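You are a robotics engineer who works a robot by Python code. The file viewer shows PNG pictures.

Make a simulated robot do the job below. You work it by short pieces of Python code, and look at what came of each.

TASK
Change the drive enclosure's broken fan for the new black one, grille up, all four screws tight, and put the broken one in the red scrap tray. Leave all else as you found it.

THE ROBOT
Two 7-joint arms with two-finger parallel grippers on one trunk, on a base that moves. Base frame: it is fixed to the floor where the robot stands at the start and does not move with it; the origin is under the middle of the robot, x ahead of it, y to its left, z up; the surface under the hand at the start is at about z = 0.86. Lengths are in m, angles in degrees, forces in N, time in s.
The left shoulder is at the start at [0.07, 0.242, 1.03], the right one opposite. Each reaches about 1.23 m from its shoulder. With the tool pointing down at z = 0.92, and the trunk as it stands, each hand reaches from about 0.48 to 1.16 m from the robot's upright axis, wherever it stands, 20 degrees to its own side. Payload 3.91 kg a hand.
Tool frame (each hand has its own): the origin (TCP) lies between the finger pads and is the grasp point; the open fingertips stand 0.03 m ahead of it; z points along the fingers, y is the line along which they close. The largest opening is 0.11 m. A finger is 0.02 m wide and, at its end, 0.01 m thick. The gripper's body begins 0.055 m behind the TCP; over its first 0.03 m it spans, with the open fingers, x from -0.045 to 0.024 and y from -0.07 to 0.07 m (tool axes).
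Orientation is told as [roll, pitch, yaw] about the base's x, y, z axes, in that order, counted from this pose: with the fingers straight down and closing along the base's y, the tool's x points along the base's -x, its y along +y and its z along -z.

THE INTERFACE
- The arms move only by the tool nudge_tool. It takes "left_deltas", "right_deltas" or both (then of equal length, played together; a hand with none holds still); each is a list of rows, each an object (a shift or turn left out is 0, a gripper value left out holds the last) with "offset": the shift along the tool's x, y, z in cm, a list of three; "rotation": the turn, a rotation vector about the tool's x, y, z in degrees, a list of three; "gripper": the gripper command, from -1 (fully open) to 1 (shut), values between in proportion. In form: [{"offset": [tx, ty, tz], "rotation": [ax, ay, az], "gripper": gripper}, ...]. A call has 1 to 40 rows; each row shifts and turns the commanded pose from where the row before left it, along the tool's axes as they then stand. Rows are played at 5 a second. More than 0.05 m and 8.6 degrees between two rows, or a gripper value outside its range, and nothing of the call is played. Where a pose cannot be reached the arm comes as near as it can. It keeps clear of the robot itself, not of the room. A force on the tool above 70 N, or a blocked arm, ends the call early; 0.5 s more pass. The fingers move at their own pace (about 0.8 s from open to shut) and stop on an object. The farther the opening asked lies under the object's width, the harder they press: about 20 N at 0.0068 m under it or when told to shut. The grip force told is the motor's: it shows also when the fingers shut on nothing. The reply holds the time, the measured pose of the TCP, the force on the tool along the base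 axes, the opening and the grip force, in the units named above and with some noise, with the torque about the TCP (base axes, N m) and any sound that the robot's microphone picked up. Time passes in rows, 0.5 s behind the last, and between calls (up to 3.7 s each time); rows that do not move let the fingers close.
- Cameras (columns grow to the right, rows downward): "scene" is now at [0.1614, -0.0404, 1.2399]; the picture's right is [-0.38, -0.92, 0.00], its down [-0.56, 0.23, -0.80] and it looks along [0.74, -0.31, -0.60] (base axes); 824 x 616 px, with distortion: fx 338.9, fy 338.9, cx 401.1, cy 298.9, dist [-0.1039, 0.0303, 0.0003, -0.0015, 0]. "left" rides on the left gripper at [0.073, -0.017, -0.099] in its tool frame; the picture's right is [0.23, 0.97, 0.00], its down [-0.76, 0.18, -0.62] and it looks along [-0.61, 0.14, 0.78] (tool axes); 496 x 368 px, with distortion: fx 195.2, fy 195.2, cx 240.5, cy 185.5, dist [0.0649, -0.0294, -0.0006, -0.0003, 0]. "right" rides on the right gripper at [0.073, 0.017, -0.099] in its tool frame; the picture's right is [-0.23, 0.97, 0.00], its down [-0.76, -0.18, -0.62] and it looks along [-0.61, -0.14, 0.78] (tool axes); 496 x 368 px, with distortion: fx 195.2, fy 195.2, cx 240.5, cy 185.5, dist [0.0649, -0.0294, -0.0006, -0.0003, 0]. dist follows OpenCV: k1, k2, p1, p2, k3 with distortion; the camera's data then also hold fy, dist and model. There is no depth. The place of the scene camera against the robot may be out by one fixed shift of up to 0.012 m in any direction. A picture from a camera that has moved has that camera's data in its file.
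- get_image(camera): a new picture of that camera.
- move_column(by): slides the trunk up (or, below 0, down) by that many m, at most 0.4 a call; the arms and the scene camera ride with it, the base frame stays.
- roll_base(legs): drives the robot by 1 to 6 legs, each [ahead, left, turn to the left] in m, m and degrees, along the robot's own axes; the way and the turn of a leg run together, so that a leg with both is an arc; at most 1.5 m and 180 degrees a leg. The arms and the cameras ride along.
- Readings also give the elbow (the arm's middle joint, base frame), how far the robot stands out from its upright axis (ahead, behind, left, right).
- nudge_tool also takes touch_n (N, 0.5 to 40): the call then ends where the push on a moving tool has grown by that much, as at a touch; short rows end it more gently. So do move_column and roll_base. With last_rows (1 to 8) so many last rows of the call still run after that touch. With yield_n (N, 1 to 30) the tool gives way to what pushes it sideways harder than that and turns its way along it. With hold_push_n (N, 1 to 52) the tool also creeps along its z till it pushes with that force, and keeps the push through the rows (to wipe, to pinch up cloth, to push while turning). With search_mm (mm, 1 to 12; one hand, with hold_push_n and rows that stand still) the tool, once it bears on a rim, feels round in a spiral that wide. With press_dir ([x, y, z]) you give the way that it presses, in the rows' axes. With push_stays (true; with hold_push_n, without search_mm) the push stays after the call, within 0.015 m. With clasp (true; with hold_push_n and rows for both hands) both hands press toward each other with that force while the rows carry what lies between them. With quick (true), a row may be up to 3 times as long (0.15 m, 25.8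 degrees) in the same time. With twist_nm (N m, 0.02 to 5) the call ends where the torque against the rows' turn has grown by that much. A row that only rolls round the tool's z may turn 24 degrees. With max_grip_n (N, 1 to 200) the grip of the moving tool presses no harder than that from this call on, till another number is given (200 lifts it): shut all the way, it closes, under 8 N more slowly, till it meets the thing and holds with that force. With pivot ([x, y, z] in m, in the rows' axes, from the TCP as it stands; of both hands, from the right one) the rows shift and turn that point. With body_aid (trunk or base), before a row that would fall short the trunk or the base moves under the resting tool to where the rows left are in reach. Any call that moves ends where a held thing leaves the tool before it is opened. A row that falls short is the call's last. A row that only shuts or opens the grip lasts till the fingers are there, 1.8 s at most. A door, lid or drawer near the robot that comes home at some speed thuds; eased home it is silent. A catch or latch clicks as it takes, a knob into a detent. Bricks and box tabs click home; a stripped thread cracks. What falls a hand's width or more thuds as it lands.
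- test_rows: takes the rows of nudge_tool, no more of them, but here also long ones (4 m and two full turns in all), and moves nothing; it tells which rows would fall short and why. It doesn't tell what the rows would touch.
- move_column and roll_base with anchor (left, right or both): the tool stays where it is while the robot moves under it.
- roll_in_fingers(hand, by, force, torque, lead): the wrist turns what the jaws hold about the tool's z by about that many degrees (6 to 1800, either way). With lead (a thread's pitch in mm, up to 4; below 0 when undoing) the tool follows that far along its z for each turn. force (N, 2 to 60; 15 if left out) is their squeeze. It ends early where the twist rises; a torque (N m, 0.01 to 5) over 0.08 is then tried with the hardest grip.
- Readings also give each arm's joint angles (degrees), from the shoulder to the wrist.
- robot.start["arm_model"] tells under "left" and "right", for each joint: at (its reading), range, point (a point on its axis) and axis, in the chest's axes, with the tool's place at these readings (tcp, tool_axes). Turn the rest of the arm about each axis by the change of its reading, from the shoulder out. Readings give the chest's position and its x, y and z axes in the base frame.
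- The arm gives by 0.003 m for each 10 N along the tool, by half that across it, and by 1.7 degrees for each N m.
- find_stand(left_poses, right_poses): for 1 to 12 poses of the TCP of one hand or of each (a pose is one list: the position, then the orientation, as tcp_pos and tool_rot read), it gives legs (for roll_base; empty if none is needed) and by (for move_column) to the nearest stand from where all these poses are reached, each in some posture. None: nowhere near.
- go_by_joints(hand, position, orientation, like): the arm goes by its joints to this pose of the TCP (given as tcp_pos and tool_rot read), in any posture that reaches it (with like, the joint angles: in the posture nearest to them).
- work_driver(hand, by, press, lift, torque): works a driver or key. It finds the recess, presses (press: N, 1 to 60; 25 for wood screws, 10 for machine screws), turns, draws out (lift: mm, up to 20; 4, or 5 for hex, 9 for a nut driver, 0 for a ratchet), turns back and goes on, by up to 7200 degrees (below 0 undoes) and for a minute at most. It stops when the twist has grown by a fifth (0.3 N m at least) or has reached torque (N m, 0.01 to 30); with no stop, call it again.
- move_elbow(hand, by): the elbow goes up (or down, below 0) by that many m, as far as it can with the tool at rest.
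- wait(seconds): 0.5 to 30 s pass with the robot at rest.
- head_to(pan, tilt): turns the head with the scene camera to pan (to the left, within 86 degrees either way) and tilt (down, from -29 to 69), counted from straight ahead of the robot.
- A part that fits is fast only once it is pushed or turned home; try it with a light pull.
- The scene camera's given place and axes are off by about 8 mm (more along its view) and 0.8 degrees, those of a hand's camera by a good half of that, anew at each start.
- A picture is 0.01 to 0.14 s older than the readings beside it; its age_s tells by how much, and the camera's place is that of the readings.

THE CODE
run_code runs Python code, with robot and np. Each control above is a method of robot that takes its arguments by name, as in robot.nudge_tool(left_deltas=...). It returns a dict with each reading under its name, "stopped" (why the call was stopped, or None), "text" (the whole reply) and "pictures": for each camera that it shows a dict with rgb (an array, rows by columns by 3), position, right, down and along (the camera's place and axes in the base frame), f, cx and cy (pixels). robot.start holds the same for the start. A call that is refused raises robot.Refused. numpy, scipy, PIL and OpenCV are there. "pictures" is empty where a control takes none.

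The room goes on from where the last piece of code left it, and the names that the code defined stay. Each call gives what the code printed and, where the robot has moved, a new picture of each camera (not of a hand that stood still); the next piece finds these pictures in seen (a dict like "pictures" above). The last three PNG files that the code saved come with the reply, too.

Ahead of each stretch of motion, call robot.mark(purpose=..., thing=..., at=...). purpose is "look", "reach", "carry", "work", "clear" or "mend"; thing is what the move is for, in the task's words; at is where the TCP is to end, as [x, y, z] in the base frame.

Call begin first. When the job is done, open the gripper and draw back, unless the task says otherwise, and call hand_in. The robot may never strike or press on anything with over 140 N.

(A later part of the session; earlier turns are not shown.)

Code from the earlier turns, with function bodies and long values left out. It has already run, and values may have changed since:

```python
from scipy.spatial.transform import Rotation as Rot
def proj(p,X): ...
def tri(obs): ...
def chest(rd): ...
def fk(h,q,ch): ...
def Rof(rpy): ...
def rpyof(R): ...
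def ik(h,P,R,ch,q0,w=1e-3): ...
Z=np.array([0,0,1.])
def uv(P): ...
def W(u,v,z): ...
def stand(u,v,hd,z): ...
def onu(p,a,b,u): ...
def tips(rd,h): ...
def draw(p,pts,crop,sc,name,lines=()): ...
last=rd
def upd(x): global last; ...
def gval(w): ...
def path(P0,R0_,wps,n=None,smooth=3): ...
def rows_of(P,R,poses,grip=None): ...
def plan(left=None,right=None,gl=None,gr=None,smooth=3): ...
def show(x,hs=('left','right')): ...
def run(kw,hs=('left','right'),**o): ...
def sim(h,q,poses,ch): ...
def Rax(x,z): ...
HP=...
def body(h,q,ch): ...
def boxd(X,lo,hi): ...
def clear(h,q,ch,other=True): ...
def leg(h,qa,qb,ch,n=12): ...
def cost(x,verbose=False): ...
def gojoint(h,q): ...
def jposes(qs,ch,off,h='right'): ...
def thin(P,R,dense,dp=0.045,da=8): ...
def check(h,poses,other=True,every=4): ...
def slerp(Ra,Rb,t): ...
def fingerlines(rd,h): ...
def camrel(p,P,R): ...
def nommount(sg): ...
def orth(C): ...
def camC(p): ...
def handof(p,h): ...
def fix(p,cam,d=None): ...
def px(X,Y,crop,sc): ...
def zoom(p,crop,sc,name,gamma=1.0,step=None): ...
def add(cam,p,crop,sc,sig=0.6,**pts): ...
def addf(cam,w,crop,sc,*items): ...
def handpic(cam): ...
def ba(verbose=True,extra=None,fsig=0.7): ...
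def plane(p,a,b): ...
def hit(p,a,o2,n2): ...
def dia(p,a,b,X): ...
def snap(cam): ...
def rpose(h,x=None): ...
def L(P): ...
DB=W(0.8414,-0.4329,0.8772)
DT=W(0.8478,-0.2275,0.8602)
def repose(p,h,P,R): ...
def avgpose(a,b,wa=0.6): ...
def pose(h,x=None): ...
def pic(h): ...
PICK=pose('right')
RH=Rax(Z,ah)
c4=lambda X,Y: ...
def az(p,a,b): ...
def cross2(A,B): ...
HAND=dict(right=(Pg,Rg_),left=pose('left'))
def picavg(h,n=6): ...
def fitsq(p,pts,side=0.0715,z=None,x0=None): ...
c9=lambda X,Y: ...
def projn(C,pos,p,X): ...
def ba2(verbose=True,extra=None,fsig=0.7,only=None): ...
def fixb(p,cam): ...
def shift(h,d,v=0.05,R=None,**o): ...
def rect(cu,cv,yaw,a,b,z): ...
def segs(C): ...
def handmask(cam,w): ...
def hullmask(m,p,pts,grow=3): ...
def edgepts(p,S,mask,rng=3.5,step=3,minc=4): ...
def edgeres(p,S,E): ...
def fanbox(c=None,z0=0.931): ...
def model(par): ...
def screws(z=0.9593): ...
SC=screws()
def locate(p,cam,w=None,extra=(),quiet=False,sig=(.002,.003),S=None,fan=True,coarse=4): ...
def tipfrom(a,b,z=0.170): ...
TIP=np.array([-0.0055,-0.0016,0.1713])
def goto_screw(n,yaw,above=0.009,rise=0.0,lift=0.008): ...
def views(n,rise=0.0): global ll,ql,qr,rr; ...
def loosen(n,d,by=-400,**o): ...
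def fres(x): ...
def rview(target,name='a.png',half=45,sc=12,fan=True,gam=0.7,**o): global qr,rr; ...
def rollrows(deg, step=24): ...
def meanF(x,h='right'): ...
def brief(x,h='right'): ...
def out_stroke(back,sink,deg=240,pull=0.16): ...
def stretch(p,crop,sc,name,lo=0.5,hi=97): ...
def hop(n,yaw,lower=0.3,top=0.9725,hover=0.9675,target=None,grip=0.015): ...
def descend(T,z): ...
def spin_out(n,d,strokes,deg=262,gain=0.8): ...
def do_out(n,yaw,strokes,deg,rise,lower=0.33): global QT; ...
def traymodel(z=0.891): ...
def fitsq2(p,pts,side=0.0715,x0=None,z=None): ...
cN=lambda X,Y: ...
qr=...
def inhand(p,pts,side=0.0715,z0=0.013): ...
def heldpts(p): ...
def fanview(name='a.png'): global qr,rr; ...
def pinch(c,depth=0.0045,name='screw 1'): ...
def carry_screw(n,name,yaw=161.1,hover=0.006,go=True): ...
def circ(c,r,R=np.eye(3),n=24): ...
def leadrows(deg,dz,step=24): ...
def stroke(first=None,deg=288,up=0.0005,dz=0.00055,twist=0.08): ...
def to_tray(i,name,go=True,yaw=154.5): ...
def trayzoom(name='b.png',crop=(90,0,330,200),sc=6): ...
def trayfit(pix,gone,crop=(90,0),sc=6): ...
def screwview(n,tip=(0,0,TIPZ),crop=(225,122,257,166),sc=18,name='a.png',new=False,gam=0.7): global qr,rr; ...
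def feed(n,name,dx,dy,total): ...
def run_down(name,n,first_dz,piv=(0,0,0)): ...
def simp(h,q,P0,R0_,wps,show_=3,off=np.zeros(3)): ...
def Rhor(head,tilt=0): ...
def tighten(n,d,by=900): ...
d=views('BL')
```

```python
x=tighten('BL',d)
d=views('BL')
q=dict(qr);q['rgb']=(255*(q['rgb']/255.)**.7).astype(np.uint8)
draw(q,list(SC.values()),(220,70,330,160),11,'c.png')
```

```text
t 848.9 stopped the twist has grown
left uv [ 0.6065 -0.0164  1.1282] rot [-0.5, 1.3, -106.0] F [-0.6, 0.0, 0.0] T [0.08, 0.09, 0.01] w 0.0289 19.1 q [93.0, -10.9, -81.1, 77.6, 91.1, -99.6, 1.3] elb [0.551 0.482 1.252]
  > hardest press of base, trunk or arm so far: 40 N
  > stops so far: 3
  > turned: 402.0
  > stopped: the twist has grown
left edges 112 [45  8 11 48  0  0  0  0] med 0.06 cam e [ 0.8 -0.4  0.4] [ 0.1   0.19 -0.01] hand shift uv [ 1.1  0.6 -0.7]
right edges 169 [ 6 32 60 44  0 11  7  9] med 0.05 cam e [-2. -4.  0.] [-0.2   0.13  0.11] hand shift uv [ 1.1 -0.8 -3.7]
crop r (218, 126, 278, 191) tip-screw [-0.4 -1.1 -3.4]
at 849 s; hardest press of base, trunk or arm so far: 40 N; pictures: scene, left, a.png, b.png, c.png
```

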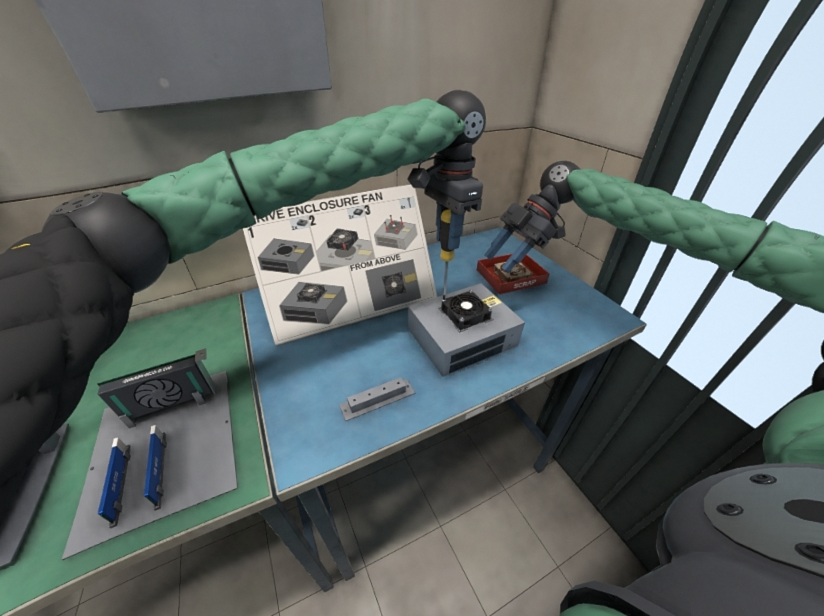

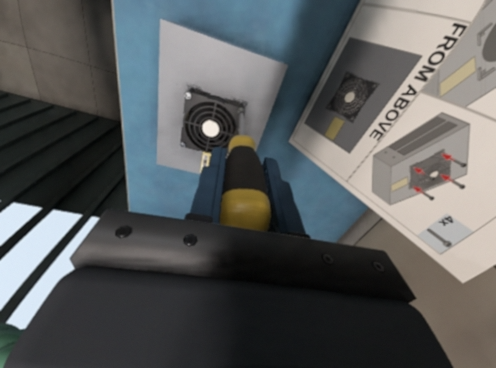

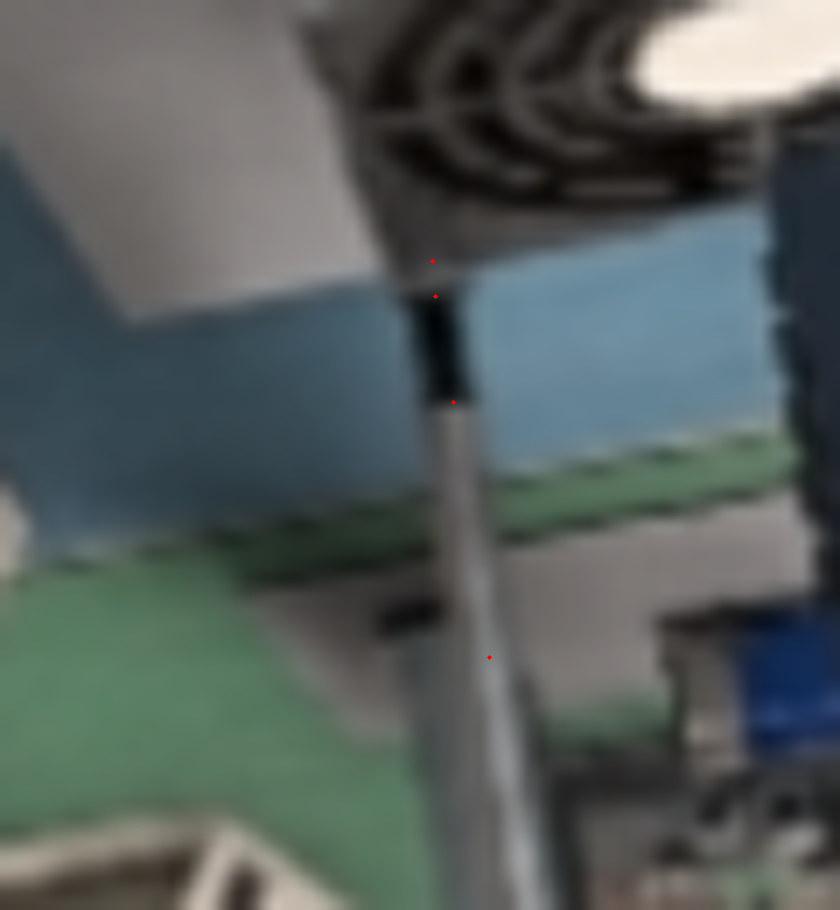

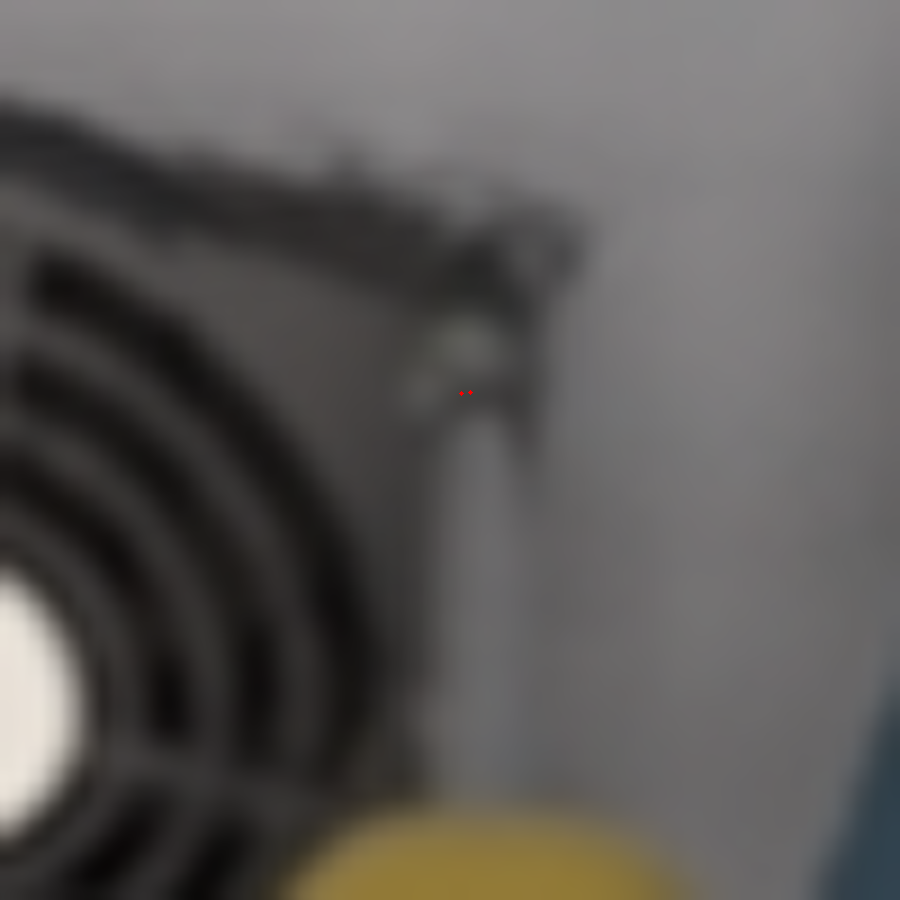

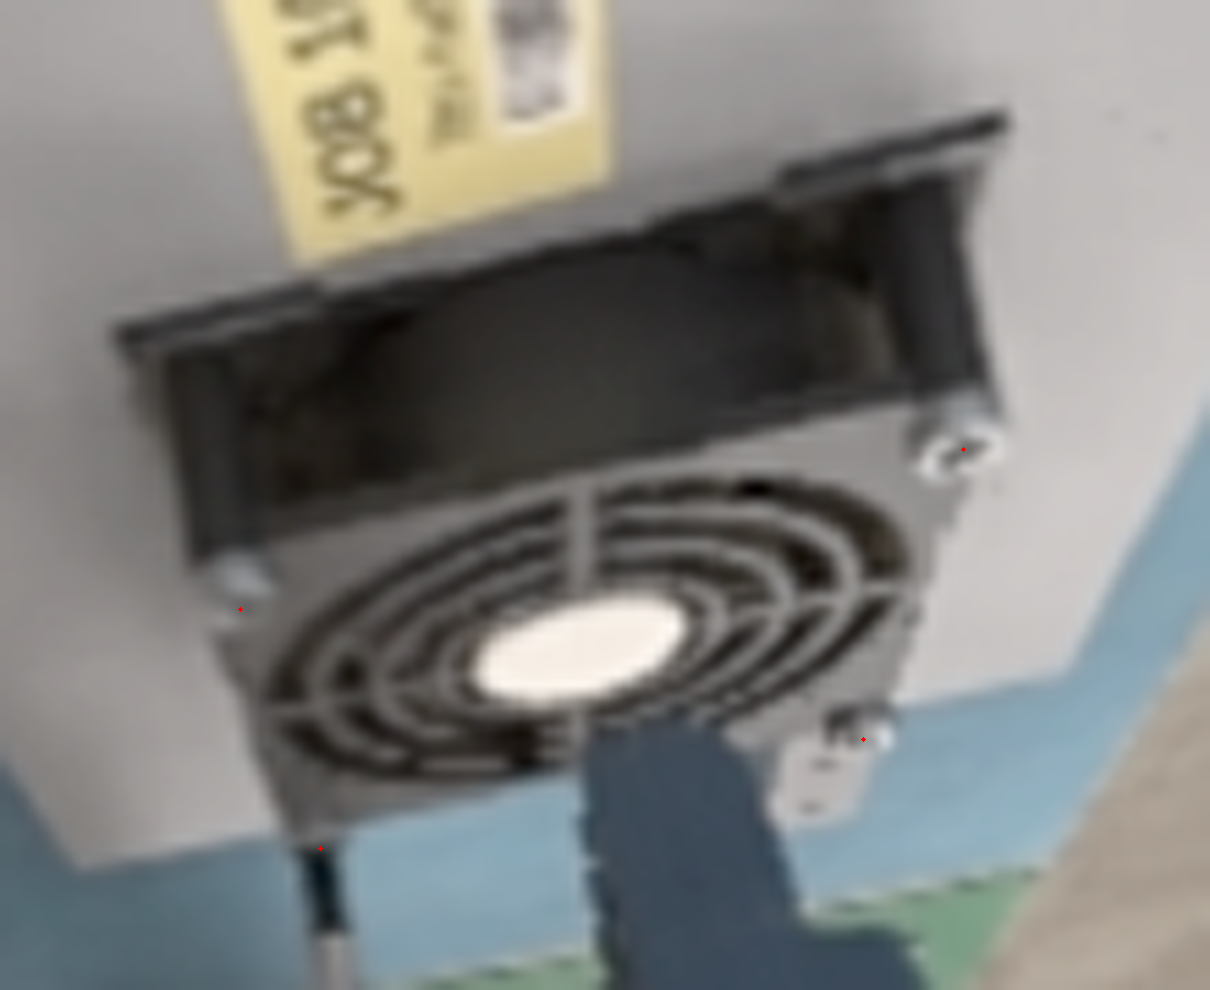

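```python
ch=chest(last);qR=np.array(last['right_joint angles']);qL=np.array(last['left_joint angles'])
Pr,Rr=pose('right');Pl,Rl=pose('left');offR=Pr-fk('right',qR,ch)[0];offL=Pl-fk('left',qL,ch)[0]
# relative pose of the first handover
Prh,Rrh=HAND['right'];Plh,Rlh=HAND['left']
relP=Rrh.T@(Plh-Prh);relR=Rrh.T@Rlh;print(relP,np.degrees(Rot.from_matrix(Rr.T@RH).magnitude()))
print('driver tip/butt in right frame',relP+relR@TIP, relP+relR@(TIP*(1-.206/.1714)))
print(HP.round(3))
for Pq,hd_ in((W(0.655,0.13,1.11),30),(W(0.64,0.06,1.11),30),(W(0.63,0.03,1.11),25),(W(0.66,0.03,1.10),25)):
    print(uv(Pq),hd_);Rq=Rhor(hd_)
    qe,ps=simp('right',qR,Pr,Rr,[(Pr+W(-0.02,0.04,0.05),slerp(Rr,Rq,.35),.15,41),(Pq-Rq[:,2]*0.05,Rq,.15,41),(Pq,Rq,.1)],off=offR,show_=4)
    simp('right',qe,Pq,Rq,[(W(0.725,-0.15,1.12),slerp(PICK[1],Rq,.5),.2,41),(PICK[0]+[0,0,.06],PICK[1],.2,41),(PICK[0],None,.1)],off=offR,show_=5)
```

```text
[ 0.0546 -0.0015  0.0211] 156.28381629013904
driver tip/butt in right frame [-0.1167  0.0034  0.0192] [ 0.0892 -0.0024  0.0215]
[[-0.045 -0.075 -0.055]
 [-0.045 -0.075 -0.11 ]
 [-0.045  0.075 -0.055]
 [-0.045  0.075 -0.11 ]
 [ 0.024 -0.075 -0.055]
 [ 0.024 -0.075 -0.11 ]
 [ 0.024  0.075 -0.055]
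 [ 0.024  0.075 -0.11 ]
 [ 0.    -0.065  0.03 ]
 [ 0.     0.065  0.03 ]
 [ 0.095  0.017 -0.11 ]]
[0.655 0.13  1.11 ] 30
 n 24 clear [0.065 0.276 0.256 0.051 0.048 0.128] maxerr 0.0 max dq [ 3.  3.  2.  3. 10.  5.  4.]
    [ 38.  83. -36. 104. 124. -80. -76.] [ 0.1  -0.41  1.16] 0.0
    [ 38.  89. -35. 115. 111. -67. -90.] [ 0.07 -0.41  1.21] 0.0
    [ 38.  94. -37. 126.  93. -50. -98.] [ 0.04 -0.41  1.25] 0.0
    [ 37.  91. -38. 135.  58. -39. -94.] [ 0.06 -0.41  1.22] 0.0
    [ 33.  83. -39. 139.  20. -34. -93.] [ 0.1  -0.41  1.16] 0.0
    [  32.   73.  -40.  137.   -1.  -28. -104.] [ 0.15 -0.38  1.07] 0.0
    [  38.   68.  -44.  134.    1.  -29. -109.] [ 0.18 -0.36  1.05] 0.0
 n 22 clear [ 0.086  0.069  0.24  -0.003  0.093 -0.005] maxerr 0.0 max dq [2. 3. 1. 9. 6. 5. 3.]
    [  38.   69.  -44.  134.    2.  -30. -108.] [ 0.18 -0.37  1.05] 0.0
    [ 42.  76. -41. 129.  27. -50. -98.] [ 0.15 -0.39  1.12] 0.0
    [ 49.  73. -40. 112.  50. -74. -95.] [ 0.18 -0.38  1.11] 0.0
    [ 56.  60. -43.  81.  58. -95. -89.] [ 0.29 -0.33  1.07] 0.0
    [ 58.  52. -44.  61.  58. -97. -90.] [ 0.34 -0.28  1.05] 0.0
    [ 58.  52. -45.  61.  58. -97. -90.] [ 0.34 -0.28  1.05] 0.0
[0.64 0.06 1.11] 30
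 n 24 clear [0.065 0.291 0.275 0.066 0.048 0.128] maxerr 0.0 max dq [ 2.  3.  2.  3. 13.  5.  5.]
    [ 38.  83. -36. 104. 124. -80. -76.] [ 0.1  -0.41  1.16] 0.0
    [ 38.  89. -35. 115. 111. -67. -90.] [ 0.07 -0.41  1.21] 0.0
    [  38.   95.  -37.  126.   94.  -49. -100.] [ 0.03 -0.41  1.25] 0.0
    [ 38.  96. -41. 134.  61. -33. -97.] [ 0.03 -0.41  1.25] 0.0
    [ 39.  92. -48. 138.  14. -25. -84.] [ 0.05 -0.42  1.22] 0.0
    [ 38.  86. -50. 136. -24. -21. -76.] [ 0.09 -0.41  1.17] 0.0
    [ 43.  80. -53. 134. -16. -21. -86.] [ 0.12 -0.4   1.14] 0.0
 n 22 clear [ 0.074  0.069  0.251 -0.003  0.093 -0.005] maxerr 0.0 max dq [2. 3. 1. 9. 9. 6. 2.]
    [ 44.  81. -54. 133. -13. -23. -86.] [ 0.12 -0.4   1.14] 0.0
    [ 54.  82. -55. 128.  27. -45. -93.] [ 0.12 -0.41  1.17] 0.0
    [ 60.  76. -53. 112.  52. -71. -92.] [ 0.18 -0.39  1.15] 0.0
    [ 64.  63. -55.  81.  64. -90. -87.] [ 0.28 -0.34  1.11] 0.0
    [ 64.  55. -56.  61.  66. -93. -87.] [ 0.34 -0.3   1.08] 0.0
    [ 63.  55. -57.  61.  66. -92. -88.] [ 0.34 -0.3   1.08] 0.0
[0.63 0.03 1.11] 25
 n 24 clear [0.064 0.305 0.293 0.08  0.048 0.128] maxerr 0.0 max dq [ 1.  3.  3.  3. 13.  4.  4.]
    [ 38.  83. -36. 104. 124. -80. -76.] [ 0.1  -0.41  1.16] 0.0
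    [ 39.  89. -35. 115. 110. -68. -88.] [ 0.07 -0.41  1.2 ] 0.0
    [ 38.  95. -37. 126.  92. -51. -96.] [ 0.03 -0.41  1.25] 0.0
    [ 38.  97. -41. 135.  58. -36. -93.] [ 0.02 -0.41  1.26] 0.0
    [ 41.  95. -50. 139.  11. -28. -80.] [ 0.03 -0.42  1.24] 0.0
    [ 42.  90. -55. 138. -27. -25. -70.] [ 0.06 -0.41  1.2 ] 0.0
    [ 44.  84. -56. 135. -21. -25. -79.] [ 0.1  -0.41  1.16] 0.0
 n 22 clear [ 0.071  0.069  0.253 -0.005  0.092 -0.005] maxerr 0.0 max dq [ 2.  3.  1.  8. 10.  6.  3.]
    [ 45.  84. -56. 135. -17. -27. -81.] [ 0.1  -0.41  1.17] 0.0
    [ 54.  83. -55. 129.  26. -48. -92.] [ 0.12 -0.41  1.17] 0.0
    [ 61.  75. -54. 111.  51. -73. -90.] [ 0.18 -0.39  1.15] 0.0
    [ 64.  62. -55.  80.  63. -91. -87.] [ 0.28 -0.34  1.11] 0.0
    [ 64.  55. -56.  61.  66. -93. -88.] [ 0.34 -0.3   1.08] 0.0
    [ 63.  55. -56.  61.  66. -93. -88.] [ 0.34 -0.3   1.08] 0.0
[0.66 0.03 1.1 ] 25
 n 24 clear [0.065 0.275 0.288 0.05  0.048 0.128] maxerr 0.0 max dq [ 2.  3.  2.  3. 12.  4.  4.]
    [ 38.  83. -36. 104. 124. -80. -76.] [ 0.1  -0.41  1.16] 0.0
    [ 39.  89. -35. 115. 110. -68. -88.] [ 0.07 -0.41  1.2 ] 0.0
    [ 38.  94. -36. 126.  91. -52. -96.] [ 0.04 -0.41  1.25] 0.0
    [ 37.  95. -40. 134.  58. -37. -94.] [ 0.03 -0.41  1.24] 0.0
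    [ 37.  92. -46. 137.  13. -28. -83.] [ 0.05 -0.42  1.22] 0.0
    [ 35.  85. -48. 134. -24. -24. -76.] [ 0.08 -0.41  1.17] 0.0
    [ 40.  80. -50. 131. -17. -24. -85.] [ 0.12 -0.4   1.13] 0.0
 n 22 clear [ 0.076  0.069  0.251 -0.005  0.087 -0.005] maxerr 0.0 max dq [2. 3. 1. 8. 9. 6. 2.]
    [ 41.  80. -51. 131. -14. -25. -86.] [ 0.12 -0.4   1.14] 0.0
    [ 51.  81. -52. 127.  26. -49. -93.] [ 0.13 -0.4   1.16] 0.0
    [ 58.  74. -50. 111.  50. -74. -91.] [ 0.19 -0.39  1.14] 0.0
    [ 62.  62. -52.  80.  62. -92. -87.] [ 0.28 -0.34  1.1 ] 0.0
    [ 62.  54. -53.  61.  64. -94. -88.] [ 0.34 -0.29  1.07] 0.0
    [ 62.  54. -53.  61.  64. -94. -88.] [ 0.34 -0.29  1.07] 0.0
at 849 s; hardest press of base, trunk or arm so far: 40 N; pictures: none, as the robot has not moved
```

```python
Pq=W(0.645,0.07,1.11);Rq=Rhor(30)
PLq=Pq+Rq@relP;RLq=Rq@relR;print(uv(PLq),rpyof(RLq))
Ppre=Pq-Rq[:,2]*0.05
wr_=[(Pr+W(-0.02,0.04,0.05),slerp(Rr,Rq,.35),.15,41),(Ppre,Rq,.15,41)]
pr=path(Pr,Rr,wr_)
pl=path(Pl,Rl,[(Pl+Z*0.018,None,.04),(PLq,RLq,.08,20)])
print(len(pr),len(pl));pl+= [pl[-1]]*(len(pr)-len(pl))
def cloud(h,P,R,w):
    pts=[[x_,y_,z_] for x_ in(-.045,0,.024) for y_ in(-.07,-.035,0,.035,.07) for z_ in(-.055,-.085,-.11)]
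    pts+=[[x_,s_*(w/2+y_),z_] for x_ in(-.01,.01) for s_ in(-1,1) for y_ in(0,.012) for z_ in(-.04,-.02,0,.015,.03)]
    pts+=[[.073+a,(.017 if h=='right' else -.017)+b,-.099+c_] for a in(-.02,.02) for b in(-.02,.02) for c_ in(-.02,.015)]
    pts+=[[.045*np.cos(a),.045*np.sin(a),z_] for a in np.arange(8)*np.pi/4 for z_ in(-.13,-.17)]
    return P+np.array(pts)@R.T
from scipy.spatial.distance import cdist
for (a,Ra),(b,Rb) in zip(pl,pr):
    cr=cloud('right',b,Rb,.05);cl=cloud('left',a,Ra,.029);drv=np.array([a+Ra@(TIP*t) for t in np.linspace(-.2,1,25)])
    print(uv(a).round(3),uv(b).round(3),'hands',cdist(cr,cl).min().round(3),'driver',cdist(cr,drv).min().round(3),'low',cr[:,2].min().round(3))
kw=dict(left_deltas=rows_of(Pl,Rl,pl),right_deltas=rows_of(Pr,Rr,pr))
print(max(np.linalg.norm(r['rotation']) for r in kw['right_deltas']))
print(robot.test_rows(**kw)['text'])
```

```text
[0.6625 0.0818 1.1646] [ -0.1053   0.2173 -78.5022]
22 12
[ 0.606 -0.016  1.13 ] [ 0.601 -0.164  1.042] hands 0.125 driver 0.121 low 1.011
[ 0.606 -0.016  1.135] [ 0.599 -0.16   1.047] hands 0.115 driver 0.116 low 1.013
[ 0.607 -0.014  1.142] [ 0.596 -0.154  1.054] hands 0.102 driver 0.112 low 1.016
[ 0.611 -0.007  1.147] [ 0.594 -0.148  1.061] hands 0.093 driver 0.112 low 1.02
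[0.618 0.005 1.15 ] [ 0.591 -0.143  1.068] hands 0.087 driver 0.114 low 1.025
[0.625 0.017 1.152] [ 0.588 -0.137  1.075] hands 0.079 driver 0.119 low 1.03
[0.633 0.03  1.155] [ 0.585 -0.131  1.083] hands 0.07 driver 0.126 low 1.036
[0.64  0.043 1.157] [ 0.584 -0.123  1.088] hands 0.065 driver 0.13 low 1.041
[0.648 0.056 1.16 ] [ 0.584 -0.112  1.091] hands 0.071 driver 0.133 low 1.044
[0.655 0.069 1.162] [ 0.585 -0.099  1.093] hands 0.083 driver 0.134 low 1.045
[0.66  0.078 1.164] [ 0.587 -0.086  1.094] hands 0.086 driver 0.13 low 1.046
[0.663 0.082 1.165] [ 0.588 -0.073  1.096] hands 0.082 driver 0.122 low 1.049
[0.663 0.082 1.165] [ 0.59  -0.06   1.098] hands 0.076 driver 0.109 low 1.052
[0.663 0.082 1.165] [ 0.591 -0.047  1.099] hands 0.075 driver 0.097 low 1.056
[0.663 0.082 1.165] [ 0.593 -0.034  1.101] hands 0.065 driver 0.086 low 1.054
[0.663 0.082 1.165] [ 0.594 -0.021  1.102] hands 0.052 driver 0.076 low 1.053
[0.663 0.082 1.165] [ 0.596 -0.007  1.104] hands 0.041 driver 0.065 low 1.052
[0.663 0.082 1.165] [0.597 0.006 1.105] hands 0.035 driver 0.057 low 1.054
[0.663 0.082 1.165] [0.599 0.019 1.107] hands 0.029 driver 0.052 low 1.056
[0.663 0.082 1.165] [0.6   0.032 1.108] hands 0.026 driver 0.048 low 1.06
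[0.663 0.082 1.165] [0.601 0.041 1.109] hands 0.024 driver 0.047 low 1.063
[0.663 0.082 1.165] [0.602 0.045 1.11 ] hands 0.025 driver 0.047 low 1.065
7.814190814506996
every row is in reach
at 849 s; hardest press of base, trunk or arm so far: 40 N; pictures: scene
```

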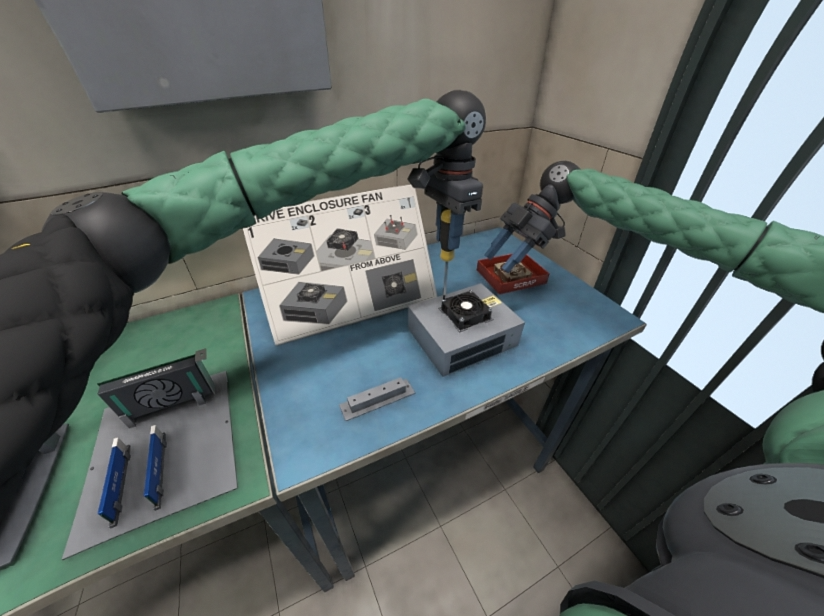

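```python
robot.mark(purpose='carry',thing='screwdriver (hand it back to the right hand)',at=L(PLq))
x=upd(robot.nudge_tool(**kw));brief(x);brief(x,'left');print(x['right_joint angles'])
rr=picavg('right');ll=picavg('left')
Pl,Rl=pose('left');Pr,Rr=pose('right')
ax_=[Pl+Rl@(TIP*t) for t in(-.2,0,.2,.32,.5,.75,1)]
print('axis in right frame',((np.array(ax_)-Pr)@Rr*1000).round(1))
q=fix(rr,'right');q['rgb']=(255*(q['rgb']/255.)**.7).astype(np.uint8);draw(q,ax_,(140,0,340,200),5,'a.png')
```

```text
853.8 None uv [0.6   0.046 1.11 ] [35.8, 89.9, -132.0] F [-0.3  0.   0. ] T [0.0, -0.02, 0.03] w 0.05 0.2 q7 -73.6 elb [ 0.08 -0.4   1.17] []
853.8 None uv [0.6592 0.0841 1.1643] [0.5, -0.2, -78.8] F [ 0.5  0.  -0.2] T [-0.02, 0.03, 0.03] w 0.0289 19.2 q7 24.0 elb [0.56 0.57 1.26] []
[30.5, 85.8, -43.0, 137.1, -27.6, -20.7, -73.6]
axis in right frame [[  87.9   -4.5   69.9]
 [  53.6   -3.3   69.9]
 [  19.3   -2.1   69.9]
 [  -1.2   -1.4   69.9]
 [ -32.    -0.3   69.9]
 [ -74.9    1.2   69.9]
 [-117.7    2.7   70. ]]
at 854 s; hardest press of base, trunk or arm so far: 40 N; pictures: scene, right, left, a.png
```

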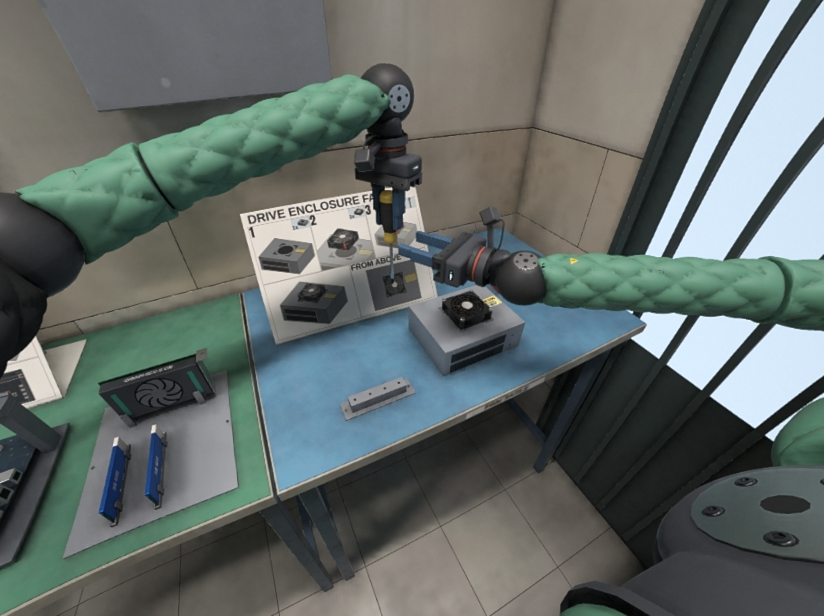

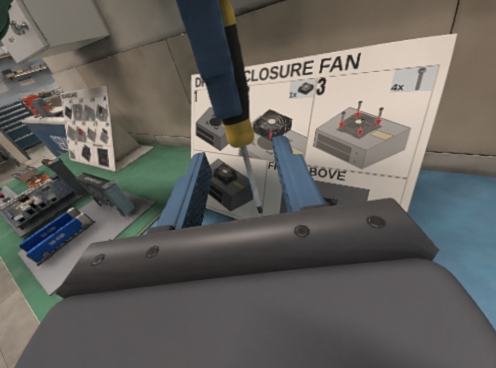

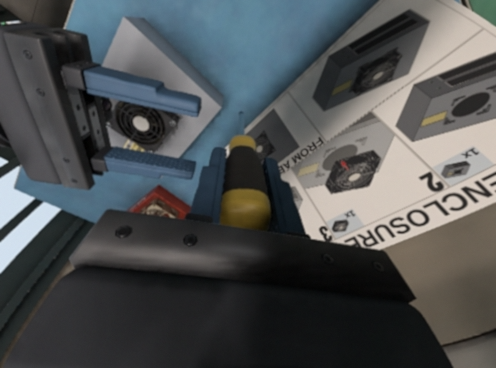

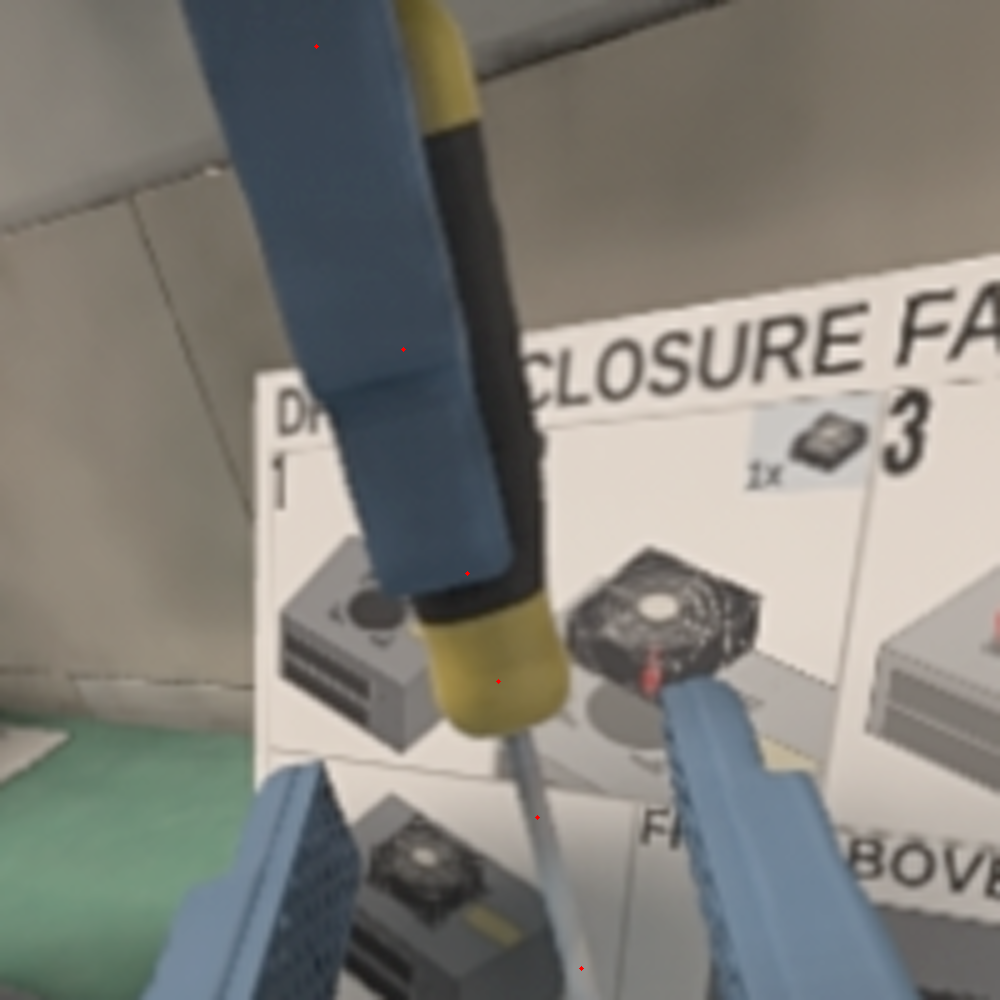

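```python
robot.mark(purpose='reach',thing='screwdriver (take it from the left hand)',at=L(Pr+Rr@np.array([-.001,-.0014,.048])))
rows=[{'offset':[-0.05,-0.07,1.0]},{'offset':[-0.05,-0.07,1.6]},{'offset':[0,0,1.4]},{'offset':[0,0,0.6]},{'offset':[0,0,0.2]}]
x=upd(robot.nudge_tool(right_deltas=rows));brief(x);brief(x,'left')
if not x['stopped'] and np.linalg.norm(x['right_ft_force'])<4:
    x=upd(robot.nudge_tool(right_deltas=[{'gripper':1}]));brief(x);brief(x,'left')
rr=picavg('right');Pl,Rl=pose('left');Pr,Rr=pose('right')
ax_=[Pl+Rl@(TIP*t) for t in(-.2,0,.2,.32,.5,.75,1)]
print('axis in right frame',((np.array(ax_)-Pr)@Rr*1000).round(1))
```

```text
855.0 None uv [0.6422 0.0698 1.1101] [16.2, 89.9, -151.8] F [-0.5 -0.6  0.3] T [0.01, 0.01, 0.02] w 0.05 0.0 q7 -89.1 elb [ 0.13 -0.39  1.13] []
855.0 None uv [0.6591 0.0842 1.1644] [0.5, -0.2, -78.8] F [ 0.4 -0.1 -0.5] T [0.01, 0.02, 0.02] w 0.0289 18.3 q7 24.1 elb [0.56 0.57 1.26] []
855.8 None uv [0.6425 0.0702 1.1096] [-72.3, 89.8, 119.7] F [-0.75 -0.03  0.41] T [-0.06, -0.07, 0.0] w 0.0266 20.0 q7 -89.0 elb [ 0.13 -0.39  1.13] []
855.8 None uv [0.6604 0.0832 1.164 ] [0.6, -0.2, -78.7] F [ 0.44 -0.12 -1.22] T [0.02, -0.06, 0.03] w 0.0289 18.8 q7 24.1 elb [0.56 0.57 1.26] []
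axis in right frame [[  89.    -3.9   21.4]
 [  54.8   -2.6   21.5]
 [  20.5   -1.3   21.5]
 [  -0.    -0.5   21.6]
 [ -30.9    0.6   21.6]
 [ -73.7    2.3   21.7]
 [-116.5    3.9   21.8]]
at 856 s; hardest press of base, trunk or arm so far: 40 N; pictures: scene, right
```

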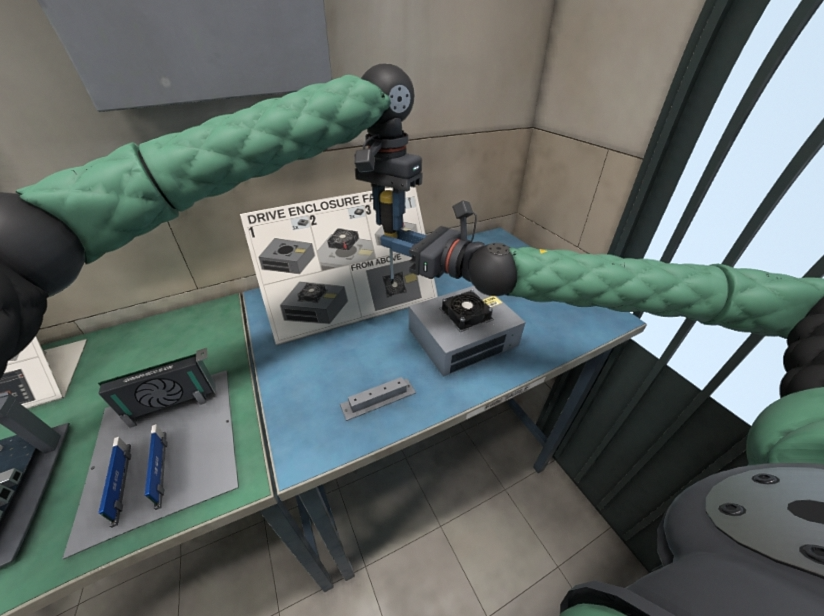

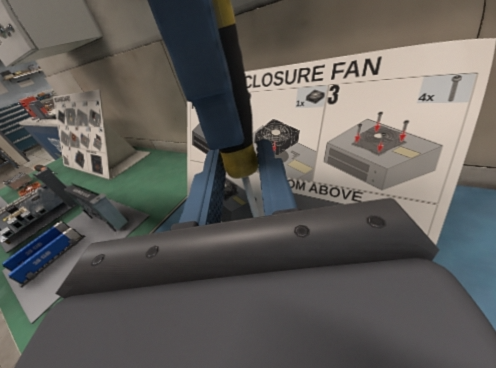

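```python
ch=chest(last)
DRV=np.array([[x_,0,0.0216] for x_ in np.linspace(-.117,.089,15)])
Phov=PICK[0]+Z*0.014
wr_=[(W(0.67,-0.14,1.135),slerp(Rr,PICK[1],.48),.2,40),(W(0.80,-0.32,1.02),slerp(Rr,PICK[1],.93),.2,40),(PICK[0]+Z*.06,PICK[1],.16,40),(Phov,PICK[1],.08)]
pr=[(Pr,Rr)]*3+path(Pr,Rr,wr_)
Prest=W(0.50,0.38,1.19)
pl=path(Pl,Rl,[(Pl+Rl[:,0]*0.06+Z*.015,None,.1),(Prest,Rof([0,0,-65]),.16)])
print(len(pr),len(pl));pl+=[pl[-1]]*(len(pr)-len(pl))
for (a,Ra),(b,Rb) in zip(pl,pr):
    cr=cloud('right',b,Rb,.027);cl=cloud('left',a,Ra,.05);drv=b+DRV@Rb.T;X=uv(np.vstack([cr,drv]))
    print(uv(a).round(3),uv(b).round(3),'hands',cdist(cr,cl).min().round(3),'drv-left',cdist(cl,drv).min().round(3),'board',boxd(X,np.array([.72,-.085,.8]),np.array([1,.37,1.125])).min().round(3),'enc',boxd(X,np.array([.485,-.155,.8]),np.array([.655,.055,.962])).min().round(3),'tray',boxd(X,np.array([.64,-.415,.8]),np.array([.795,-.235,.892])).min().round(3),'tip',uv(drv[0]).round(3),'maxu',X[:,0].max().round(3),'minv',X[:,1].min().round(3))
check('right',pr,other=False);check('left',pl,other=False,every=8)
kw=dict(left_deltas=rows_of(Pl,Rl,pl),right_deltas=rows_of(Pr,Rr,pr))
print(max(np.linalg.norm(r['rotation']) for r in kw['right_deltas']),max(np.linalg.norm(r['offset']) for r in kw['right_deltas']))
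print(robot.test_rows(**kw)['text'])
```

```text
27 14
[0.657 0.089 1.165] [0.643 0.07  1.109] hands 0.017 drv-left 0.024 board 0.038 enc 0.04 tray 0.262 tip [0.661 0.081 0.992] maxu 0.682 minv -0.054
[0.651 0.1   1.169] [0.643 0.07  1.109] hands 0.02 drv-left 0.027 board 0.038 enc 0.04 tray 0.262 tip [0.661 0.081 0.992] maxu 0.682 minv -0.054
[0.641 0.116 1.173] [0.643 0.07  1.109] hands 0.025 drv-left 0.031 board 0.038 enc 0.04 tray 0.262 tip [0.661 0.081 0.992] maxu 0.682 minv -0.054
[0.63  0.136 1.177] [0.644 0.062 1.11 ] hands 0.044 drv-left 0.045 board 0.037 enc 0.037 tray 0.26 tip [0.659 0.075 0.993] maxu 0.683 minv -0.059
[0.618 0.159 1.18 ] [0.646 0.045 1.112] hands 0.053 drv-left 0.086 board 0.035 enc 0.033 tray 0.256 tip [0.656 0.061 0.995] maxu 0.685 minv -0.067
[0.603 0.187 1.181] [0.649 0.021 1.115] hands 0.093 drv-left 0.146 board 0.033 enc 0.036 tray 0.249 tip [0.651 0.042 0.998] maxu 0.687 minv -0.085
[0.588 0.214 1.182] [ 0.652 -0.004  1.118] hands 0.121 drv-left 0.206 board 0.031 enc 0.041 tray 0.24 tip [0.646 0.023 1.003] maxu 0.693 minv -0.103
[0.574 0.242 1.184] [ 0.656 -0.029  1.121] hands 0.16 drv-left 0.261 board 0.03 enc 0.046 tray 0.233 tip [0.643 0.005 1.008] maxu 0.702 minv -0.121
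[0.559 0.269 1.185] [ 0.659 -0.054  1.124] hands 0.201 drv-left 0.307 board 0.03 enc 0.052 tray 0.229 tip [ 0.64  -0.013  1.014] maxu 0.709 minv -0.139
[0.544 0.297 1.186] [ 0.662 -0.079  1.127] hands 0.236 drv-left 0.346 board 0.025 enc 0.059 tray 0.228 tip [ 0.638 -0.031  1.021] maxu 0.715 minv -0.156
[0.529 0.325 1.187] [ 0.665 -0.104  1.131] hands 0.278 drv-left 0.386 board 0.02 enc 0.067 tray 0.229 tip [ 0.637 -0.048  1.029] maxu 0.72 minv -0.179
[0.515 0.352 1.189] [ 0.671 -0.128  1.13 ] hands 0.327 drv-left 0.423 board 0.027 enc 0.073 tray 0.222 tip [ 0.64  -0.064  1.035] maxu 0.726 minv -0.204
[0.505 0.371 1.19 ] [ 0.681 -0.152  1.124] hands 0.372 drv-left 0.457 board 0.046 enc 0.073 tray 0.207 tip [ 0.649 -0.081  1.035] maxu 0.735 minv -0.228
[0.5  0.38 1.19] [ 0.695 -0.175  1.113] hands 0.412 drv-left 0.486 board 0.05 enc 0.068 tray 0.188 tip [ 0.663 -0.096  1.029] maxu 0.746 minv -0.252
[0.5  0.38 1.19] [ 0.712 -0.198  1.098] hands 0.442 drv-left 0.509 board 0.034 enc 0.065 tray 0.17 tip [ 0.68  -0.112  1.022] maxu 0.759 minv -0.275
[0.5  0.38 1.19] [ 0.728 -0.22   1.084] hands 0.47 drv-left 0.533 board 0.048 enc 0.068 tray 0.153 tip [ 0.699 -0.128  1.014] maxu 0.771 minv -0.299
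[0.5  0.38 1.19] [ 0.744 -0.243  1.069] hands 0.5 drv-left 0.558 board 0.06 enc 0.078 tray 0.139 tip [ 0.719 -0.145  1.007] maxu 0.786 minv -0.326
[0.5  0.38 1.19] [ 0.761 -0.266  1.055] hands 0.534 drv-left 0.584 board 0.077 enc 0.093 tray 0.125 tip [ 0.74  -0.162  0.999] maxu 0.811 minv -0.352
[0.5  0.38 1.19] [ 0.777 -0.289  1.04 ] hands 0.571 drv-left 0.612 board 0.096 enc 0.114 tray 0.11 tip [ 0.762 -0.181  0.992] maxu 0.834 minv -0.378
[0.5  0.38 1.19] [ 0.794 -0.308  1.023] hands 0.608 drv-left 0.639 board 0.112 enc 0.137 tray 0.095 tip [ 0.784 -0.197  0.981] maxu 0.856 minv -0.398
[0.5  0.38 1.19] [ 0.81  -0.322  1.003] hands 0.636 drv-left 0.666 board 0.125 enc 0.16 tray 0.077 tip [ 0.806 -0.21   0.965] maxu 0.876 minv -0.413
[0.5  0.38 1.19] [ 0.827 -0.331  0.979] hands 0.657 drv-left 0.691 board 0.133 enc 0.173 tray 0.055 tip [ 0.826 -0.218  0.944] maxu 0.895 minv -0.422
[0.5  0.38 1.19] [ 0.838 -0.336  0.956] hands 0.672 drv-left 0.711 board 0.137 enc 0.178 tray 0.038 tip [ 0.84  -0.222  0.923] maxu 0.908 minv -0.427
[0.5  0.38 1.19] [ 0.844 -0.339  0.937] hands 0.683 drv-left 0.724 board 0.139 enc 0.181 tray 0.028 tip [ 0.847 -0.224  0.905] maxu 0.915 minv -0.429
[0.5  0.38 1.19] [ 0.844 -0.339  0.921] hands 0.688 drv-left 0.732 board 0.139 enc 0.179 tray 0.024 tip [ 0.848 -0.224  0.889] maxu 0.916 minv -0.429
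[0.5  0.38 1.19] [ 0.844 -0.339  0.911] hands 0.691 drv-left 0.736 board 0.139 enc 0.179 tray 0.024 tip [ 0.848 -0.224  0.879] maxu 0.916 minv -0.429
[0.5  0.38 1.19] [ 0.844 -0.339  0.906] hands 0.693 drv-left 0.738 board 0.139 enc 0.179 tray 0.024 tip [ 0.848 -0.224  0.874] maxu 0.916 minv -0.429
clear [ 0.072  0.071  0.261  0.014  0.096 -0.005] maxerr 0.0
    [ 40.  79. -50. 134. -12. -21. -90.] [ 0.13 -0.4   1.13]
    [ 42.  81. -50. 134.  -5. -26. -90.] [ 0.12 -0.4   1.14]
    [ 48.  85. -50. 132.  26. -44. -92.] [ 0.09 -0.41  1.18]
    [ 53.  83. -47. 123.  50. -65. -92.] [ 0.11 -0.4   1.18]
    [ 58.  73. -48. 103.  60. -84. -89.] [ 0.19 -0.38  1.14]
    [ 63.  61. -50.  75.  64. -98. -87.] [ 0.29 -0.33  1.1 ]
    [ 63.  55. -52.  62.  63. -96. -88.] [ 0.34 -0.29  1.08]
    [ 62.  54. -52.  61.  63. -95. -88.] [ 0.33 -0.29  1.07]
clear [0.548 0.247 0.105 0.057 0.168 0.248] maxerr 0.0
    [  94.   -0.  -79.   84.   92. -101.   24.] [0.56 0.57 1.26]
    [  93.   19.  -75.  112.   99. -104.   41.] [0.55 0.75 1.26]
    [  93.   31.  -72.  125.  104. -104.   49.] [0.51 0.86 1.26]
    [  93.   31.  -72.  125.  104. -104.   49.] [0.51 0.86 1.26]
    [  93.   31.  -72.  125.  104. -104.   49.] [0.51 0.86 1.26]
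7.82326801972902 3.1535837849418686
every row is in reach
at 856 s; hardest press of base, trunk or arm so far: 40 N; pictures: scene
```

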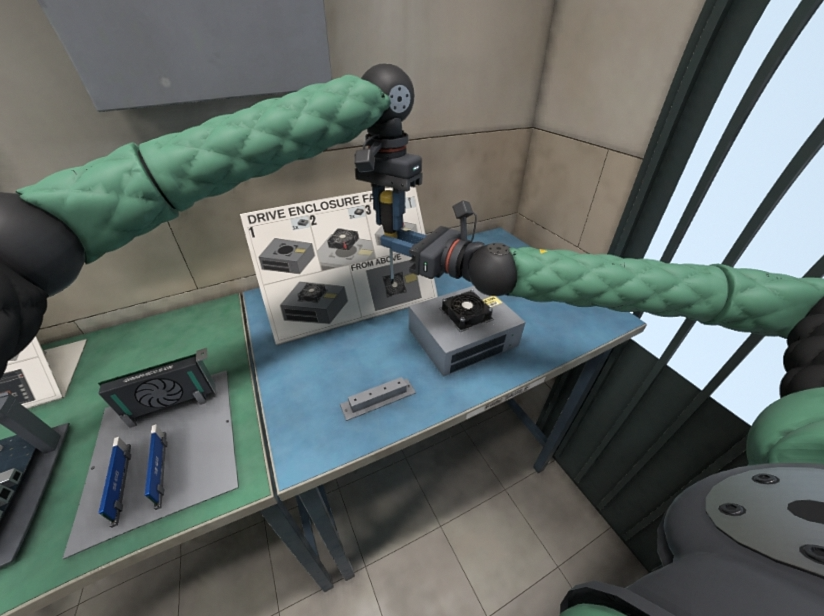

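```python
robot.mark(purpose='clear',thing='screwdriver (left hand lets go)',at=L(Pl))
x=upd(robot.nudge_tool(left_deltas=[{'gripper':gval(0.052)}]));brief(x);brief(x,'left')
if 0.024<x['right_grip_width']<0.03:
    robot.mark(purpose='carry',thing='screwdriver (back to its place)',at=L(Phov))
    x=upd(robot.nudge_tool(**kw));brief(x);brief(x,'left')
rr=picavg('right');q=fix(rr,'right');q['rgb']=(255*(q['rgb']/255.)**.7).astype(np.uint8)
Pr,Rr=pose('right');draw(q,[DB,DT]+list(Pr+DRV@Rr.T),(0,0,496,368),2,'a.png')
s=snap('scene');zoom(s,(440,170,620,300),6,'b.png')
```

```text
856.6 None uv [0.6421 0.0708 1.1086] [-51.2, 89.7, 140.7] F [-0.77  0.07  0.68] T [-0.01, -0.01, -0.01] w 0.0266 20.3 q7 -89.1 elb [ 0.13 -0.39  1.13] []
856.6 None uv [0.6614 0.0831 1.1656] [0.6, -0.1, -78.7] F [ 0.51 -0.14 -0.73] T [-0.02, 0.02, 0.02] w 0.0524 0.1 q7 24.0 elb [0.56 0.57 1.27] []
862.6 None uv [ 0.8421 -0.3395  0.9069] [-0.2, 5.6, 70.0] F [ 0.5  0.1 -1. ] T [0.0, -0.01, 0.01] w 0.0266 20.4 q7 -88.0 elb [ 0.33 -0.29  1.07] []
862.6 None uv [0.499  0.3788 1.1907] [-0.1, -0.1, -65.0] F [ 0.2  0.4 -0.1] T [0.01, -0.02, 0.01] w 0.0524 0.0 q7 48.9 elb [0.5  0.87 1.29] []
at 863 s; hardest press of base, trunk or arm so far: 40 N; pictures: scene, right, left, a.png, b.png
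```

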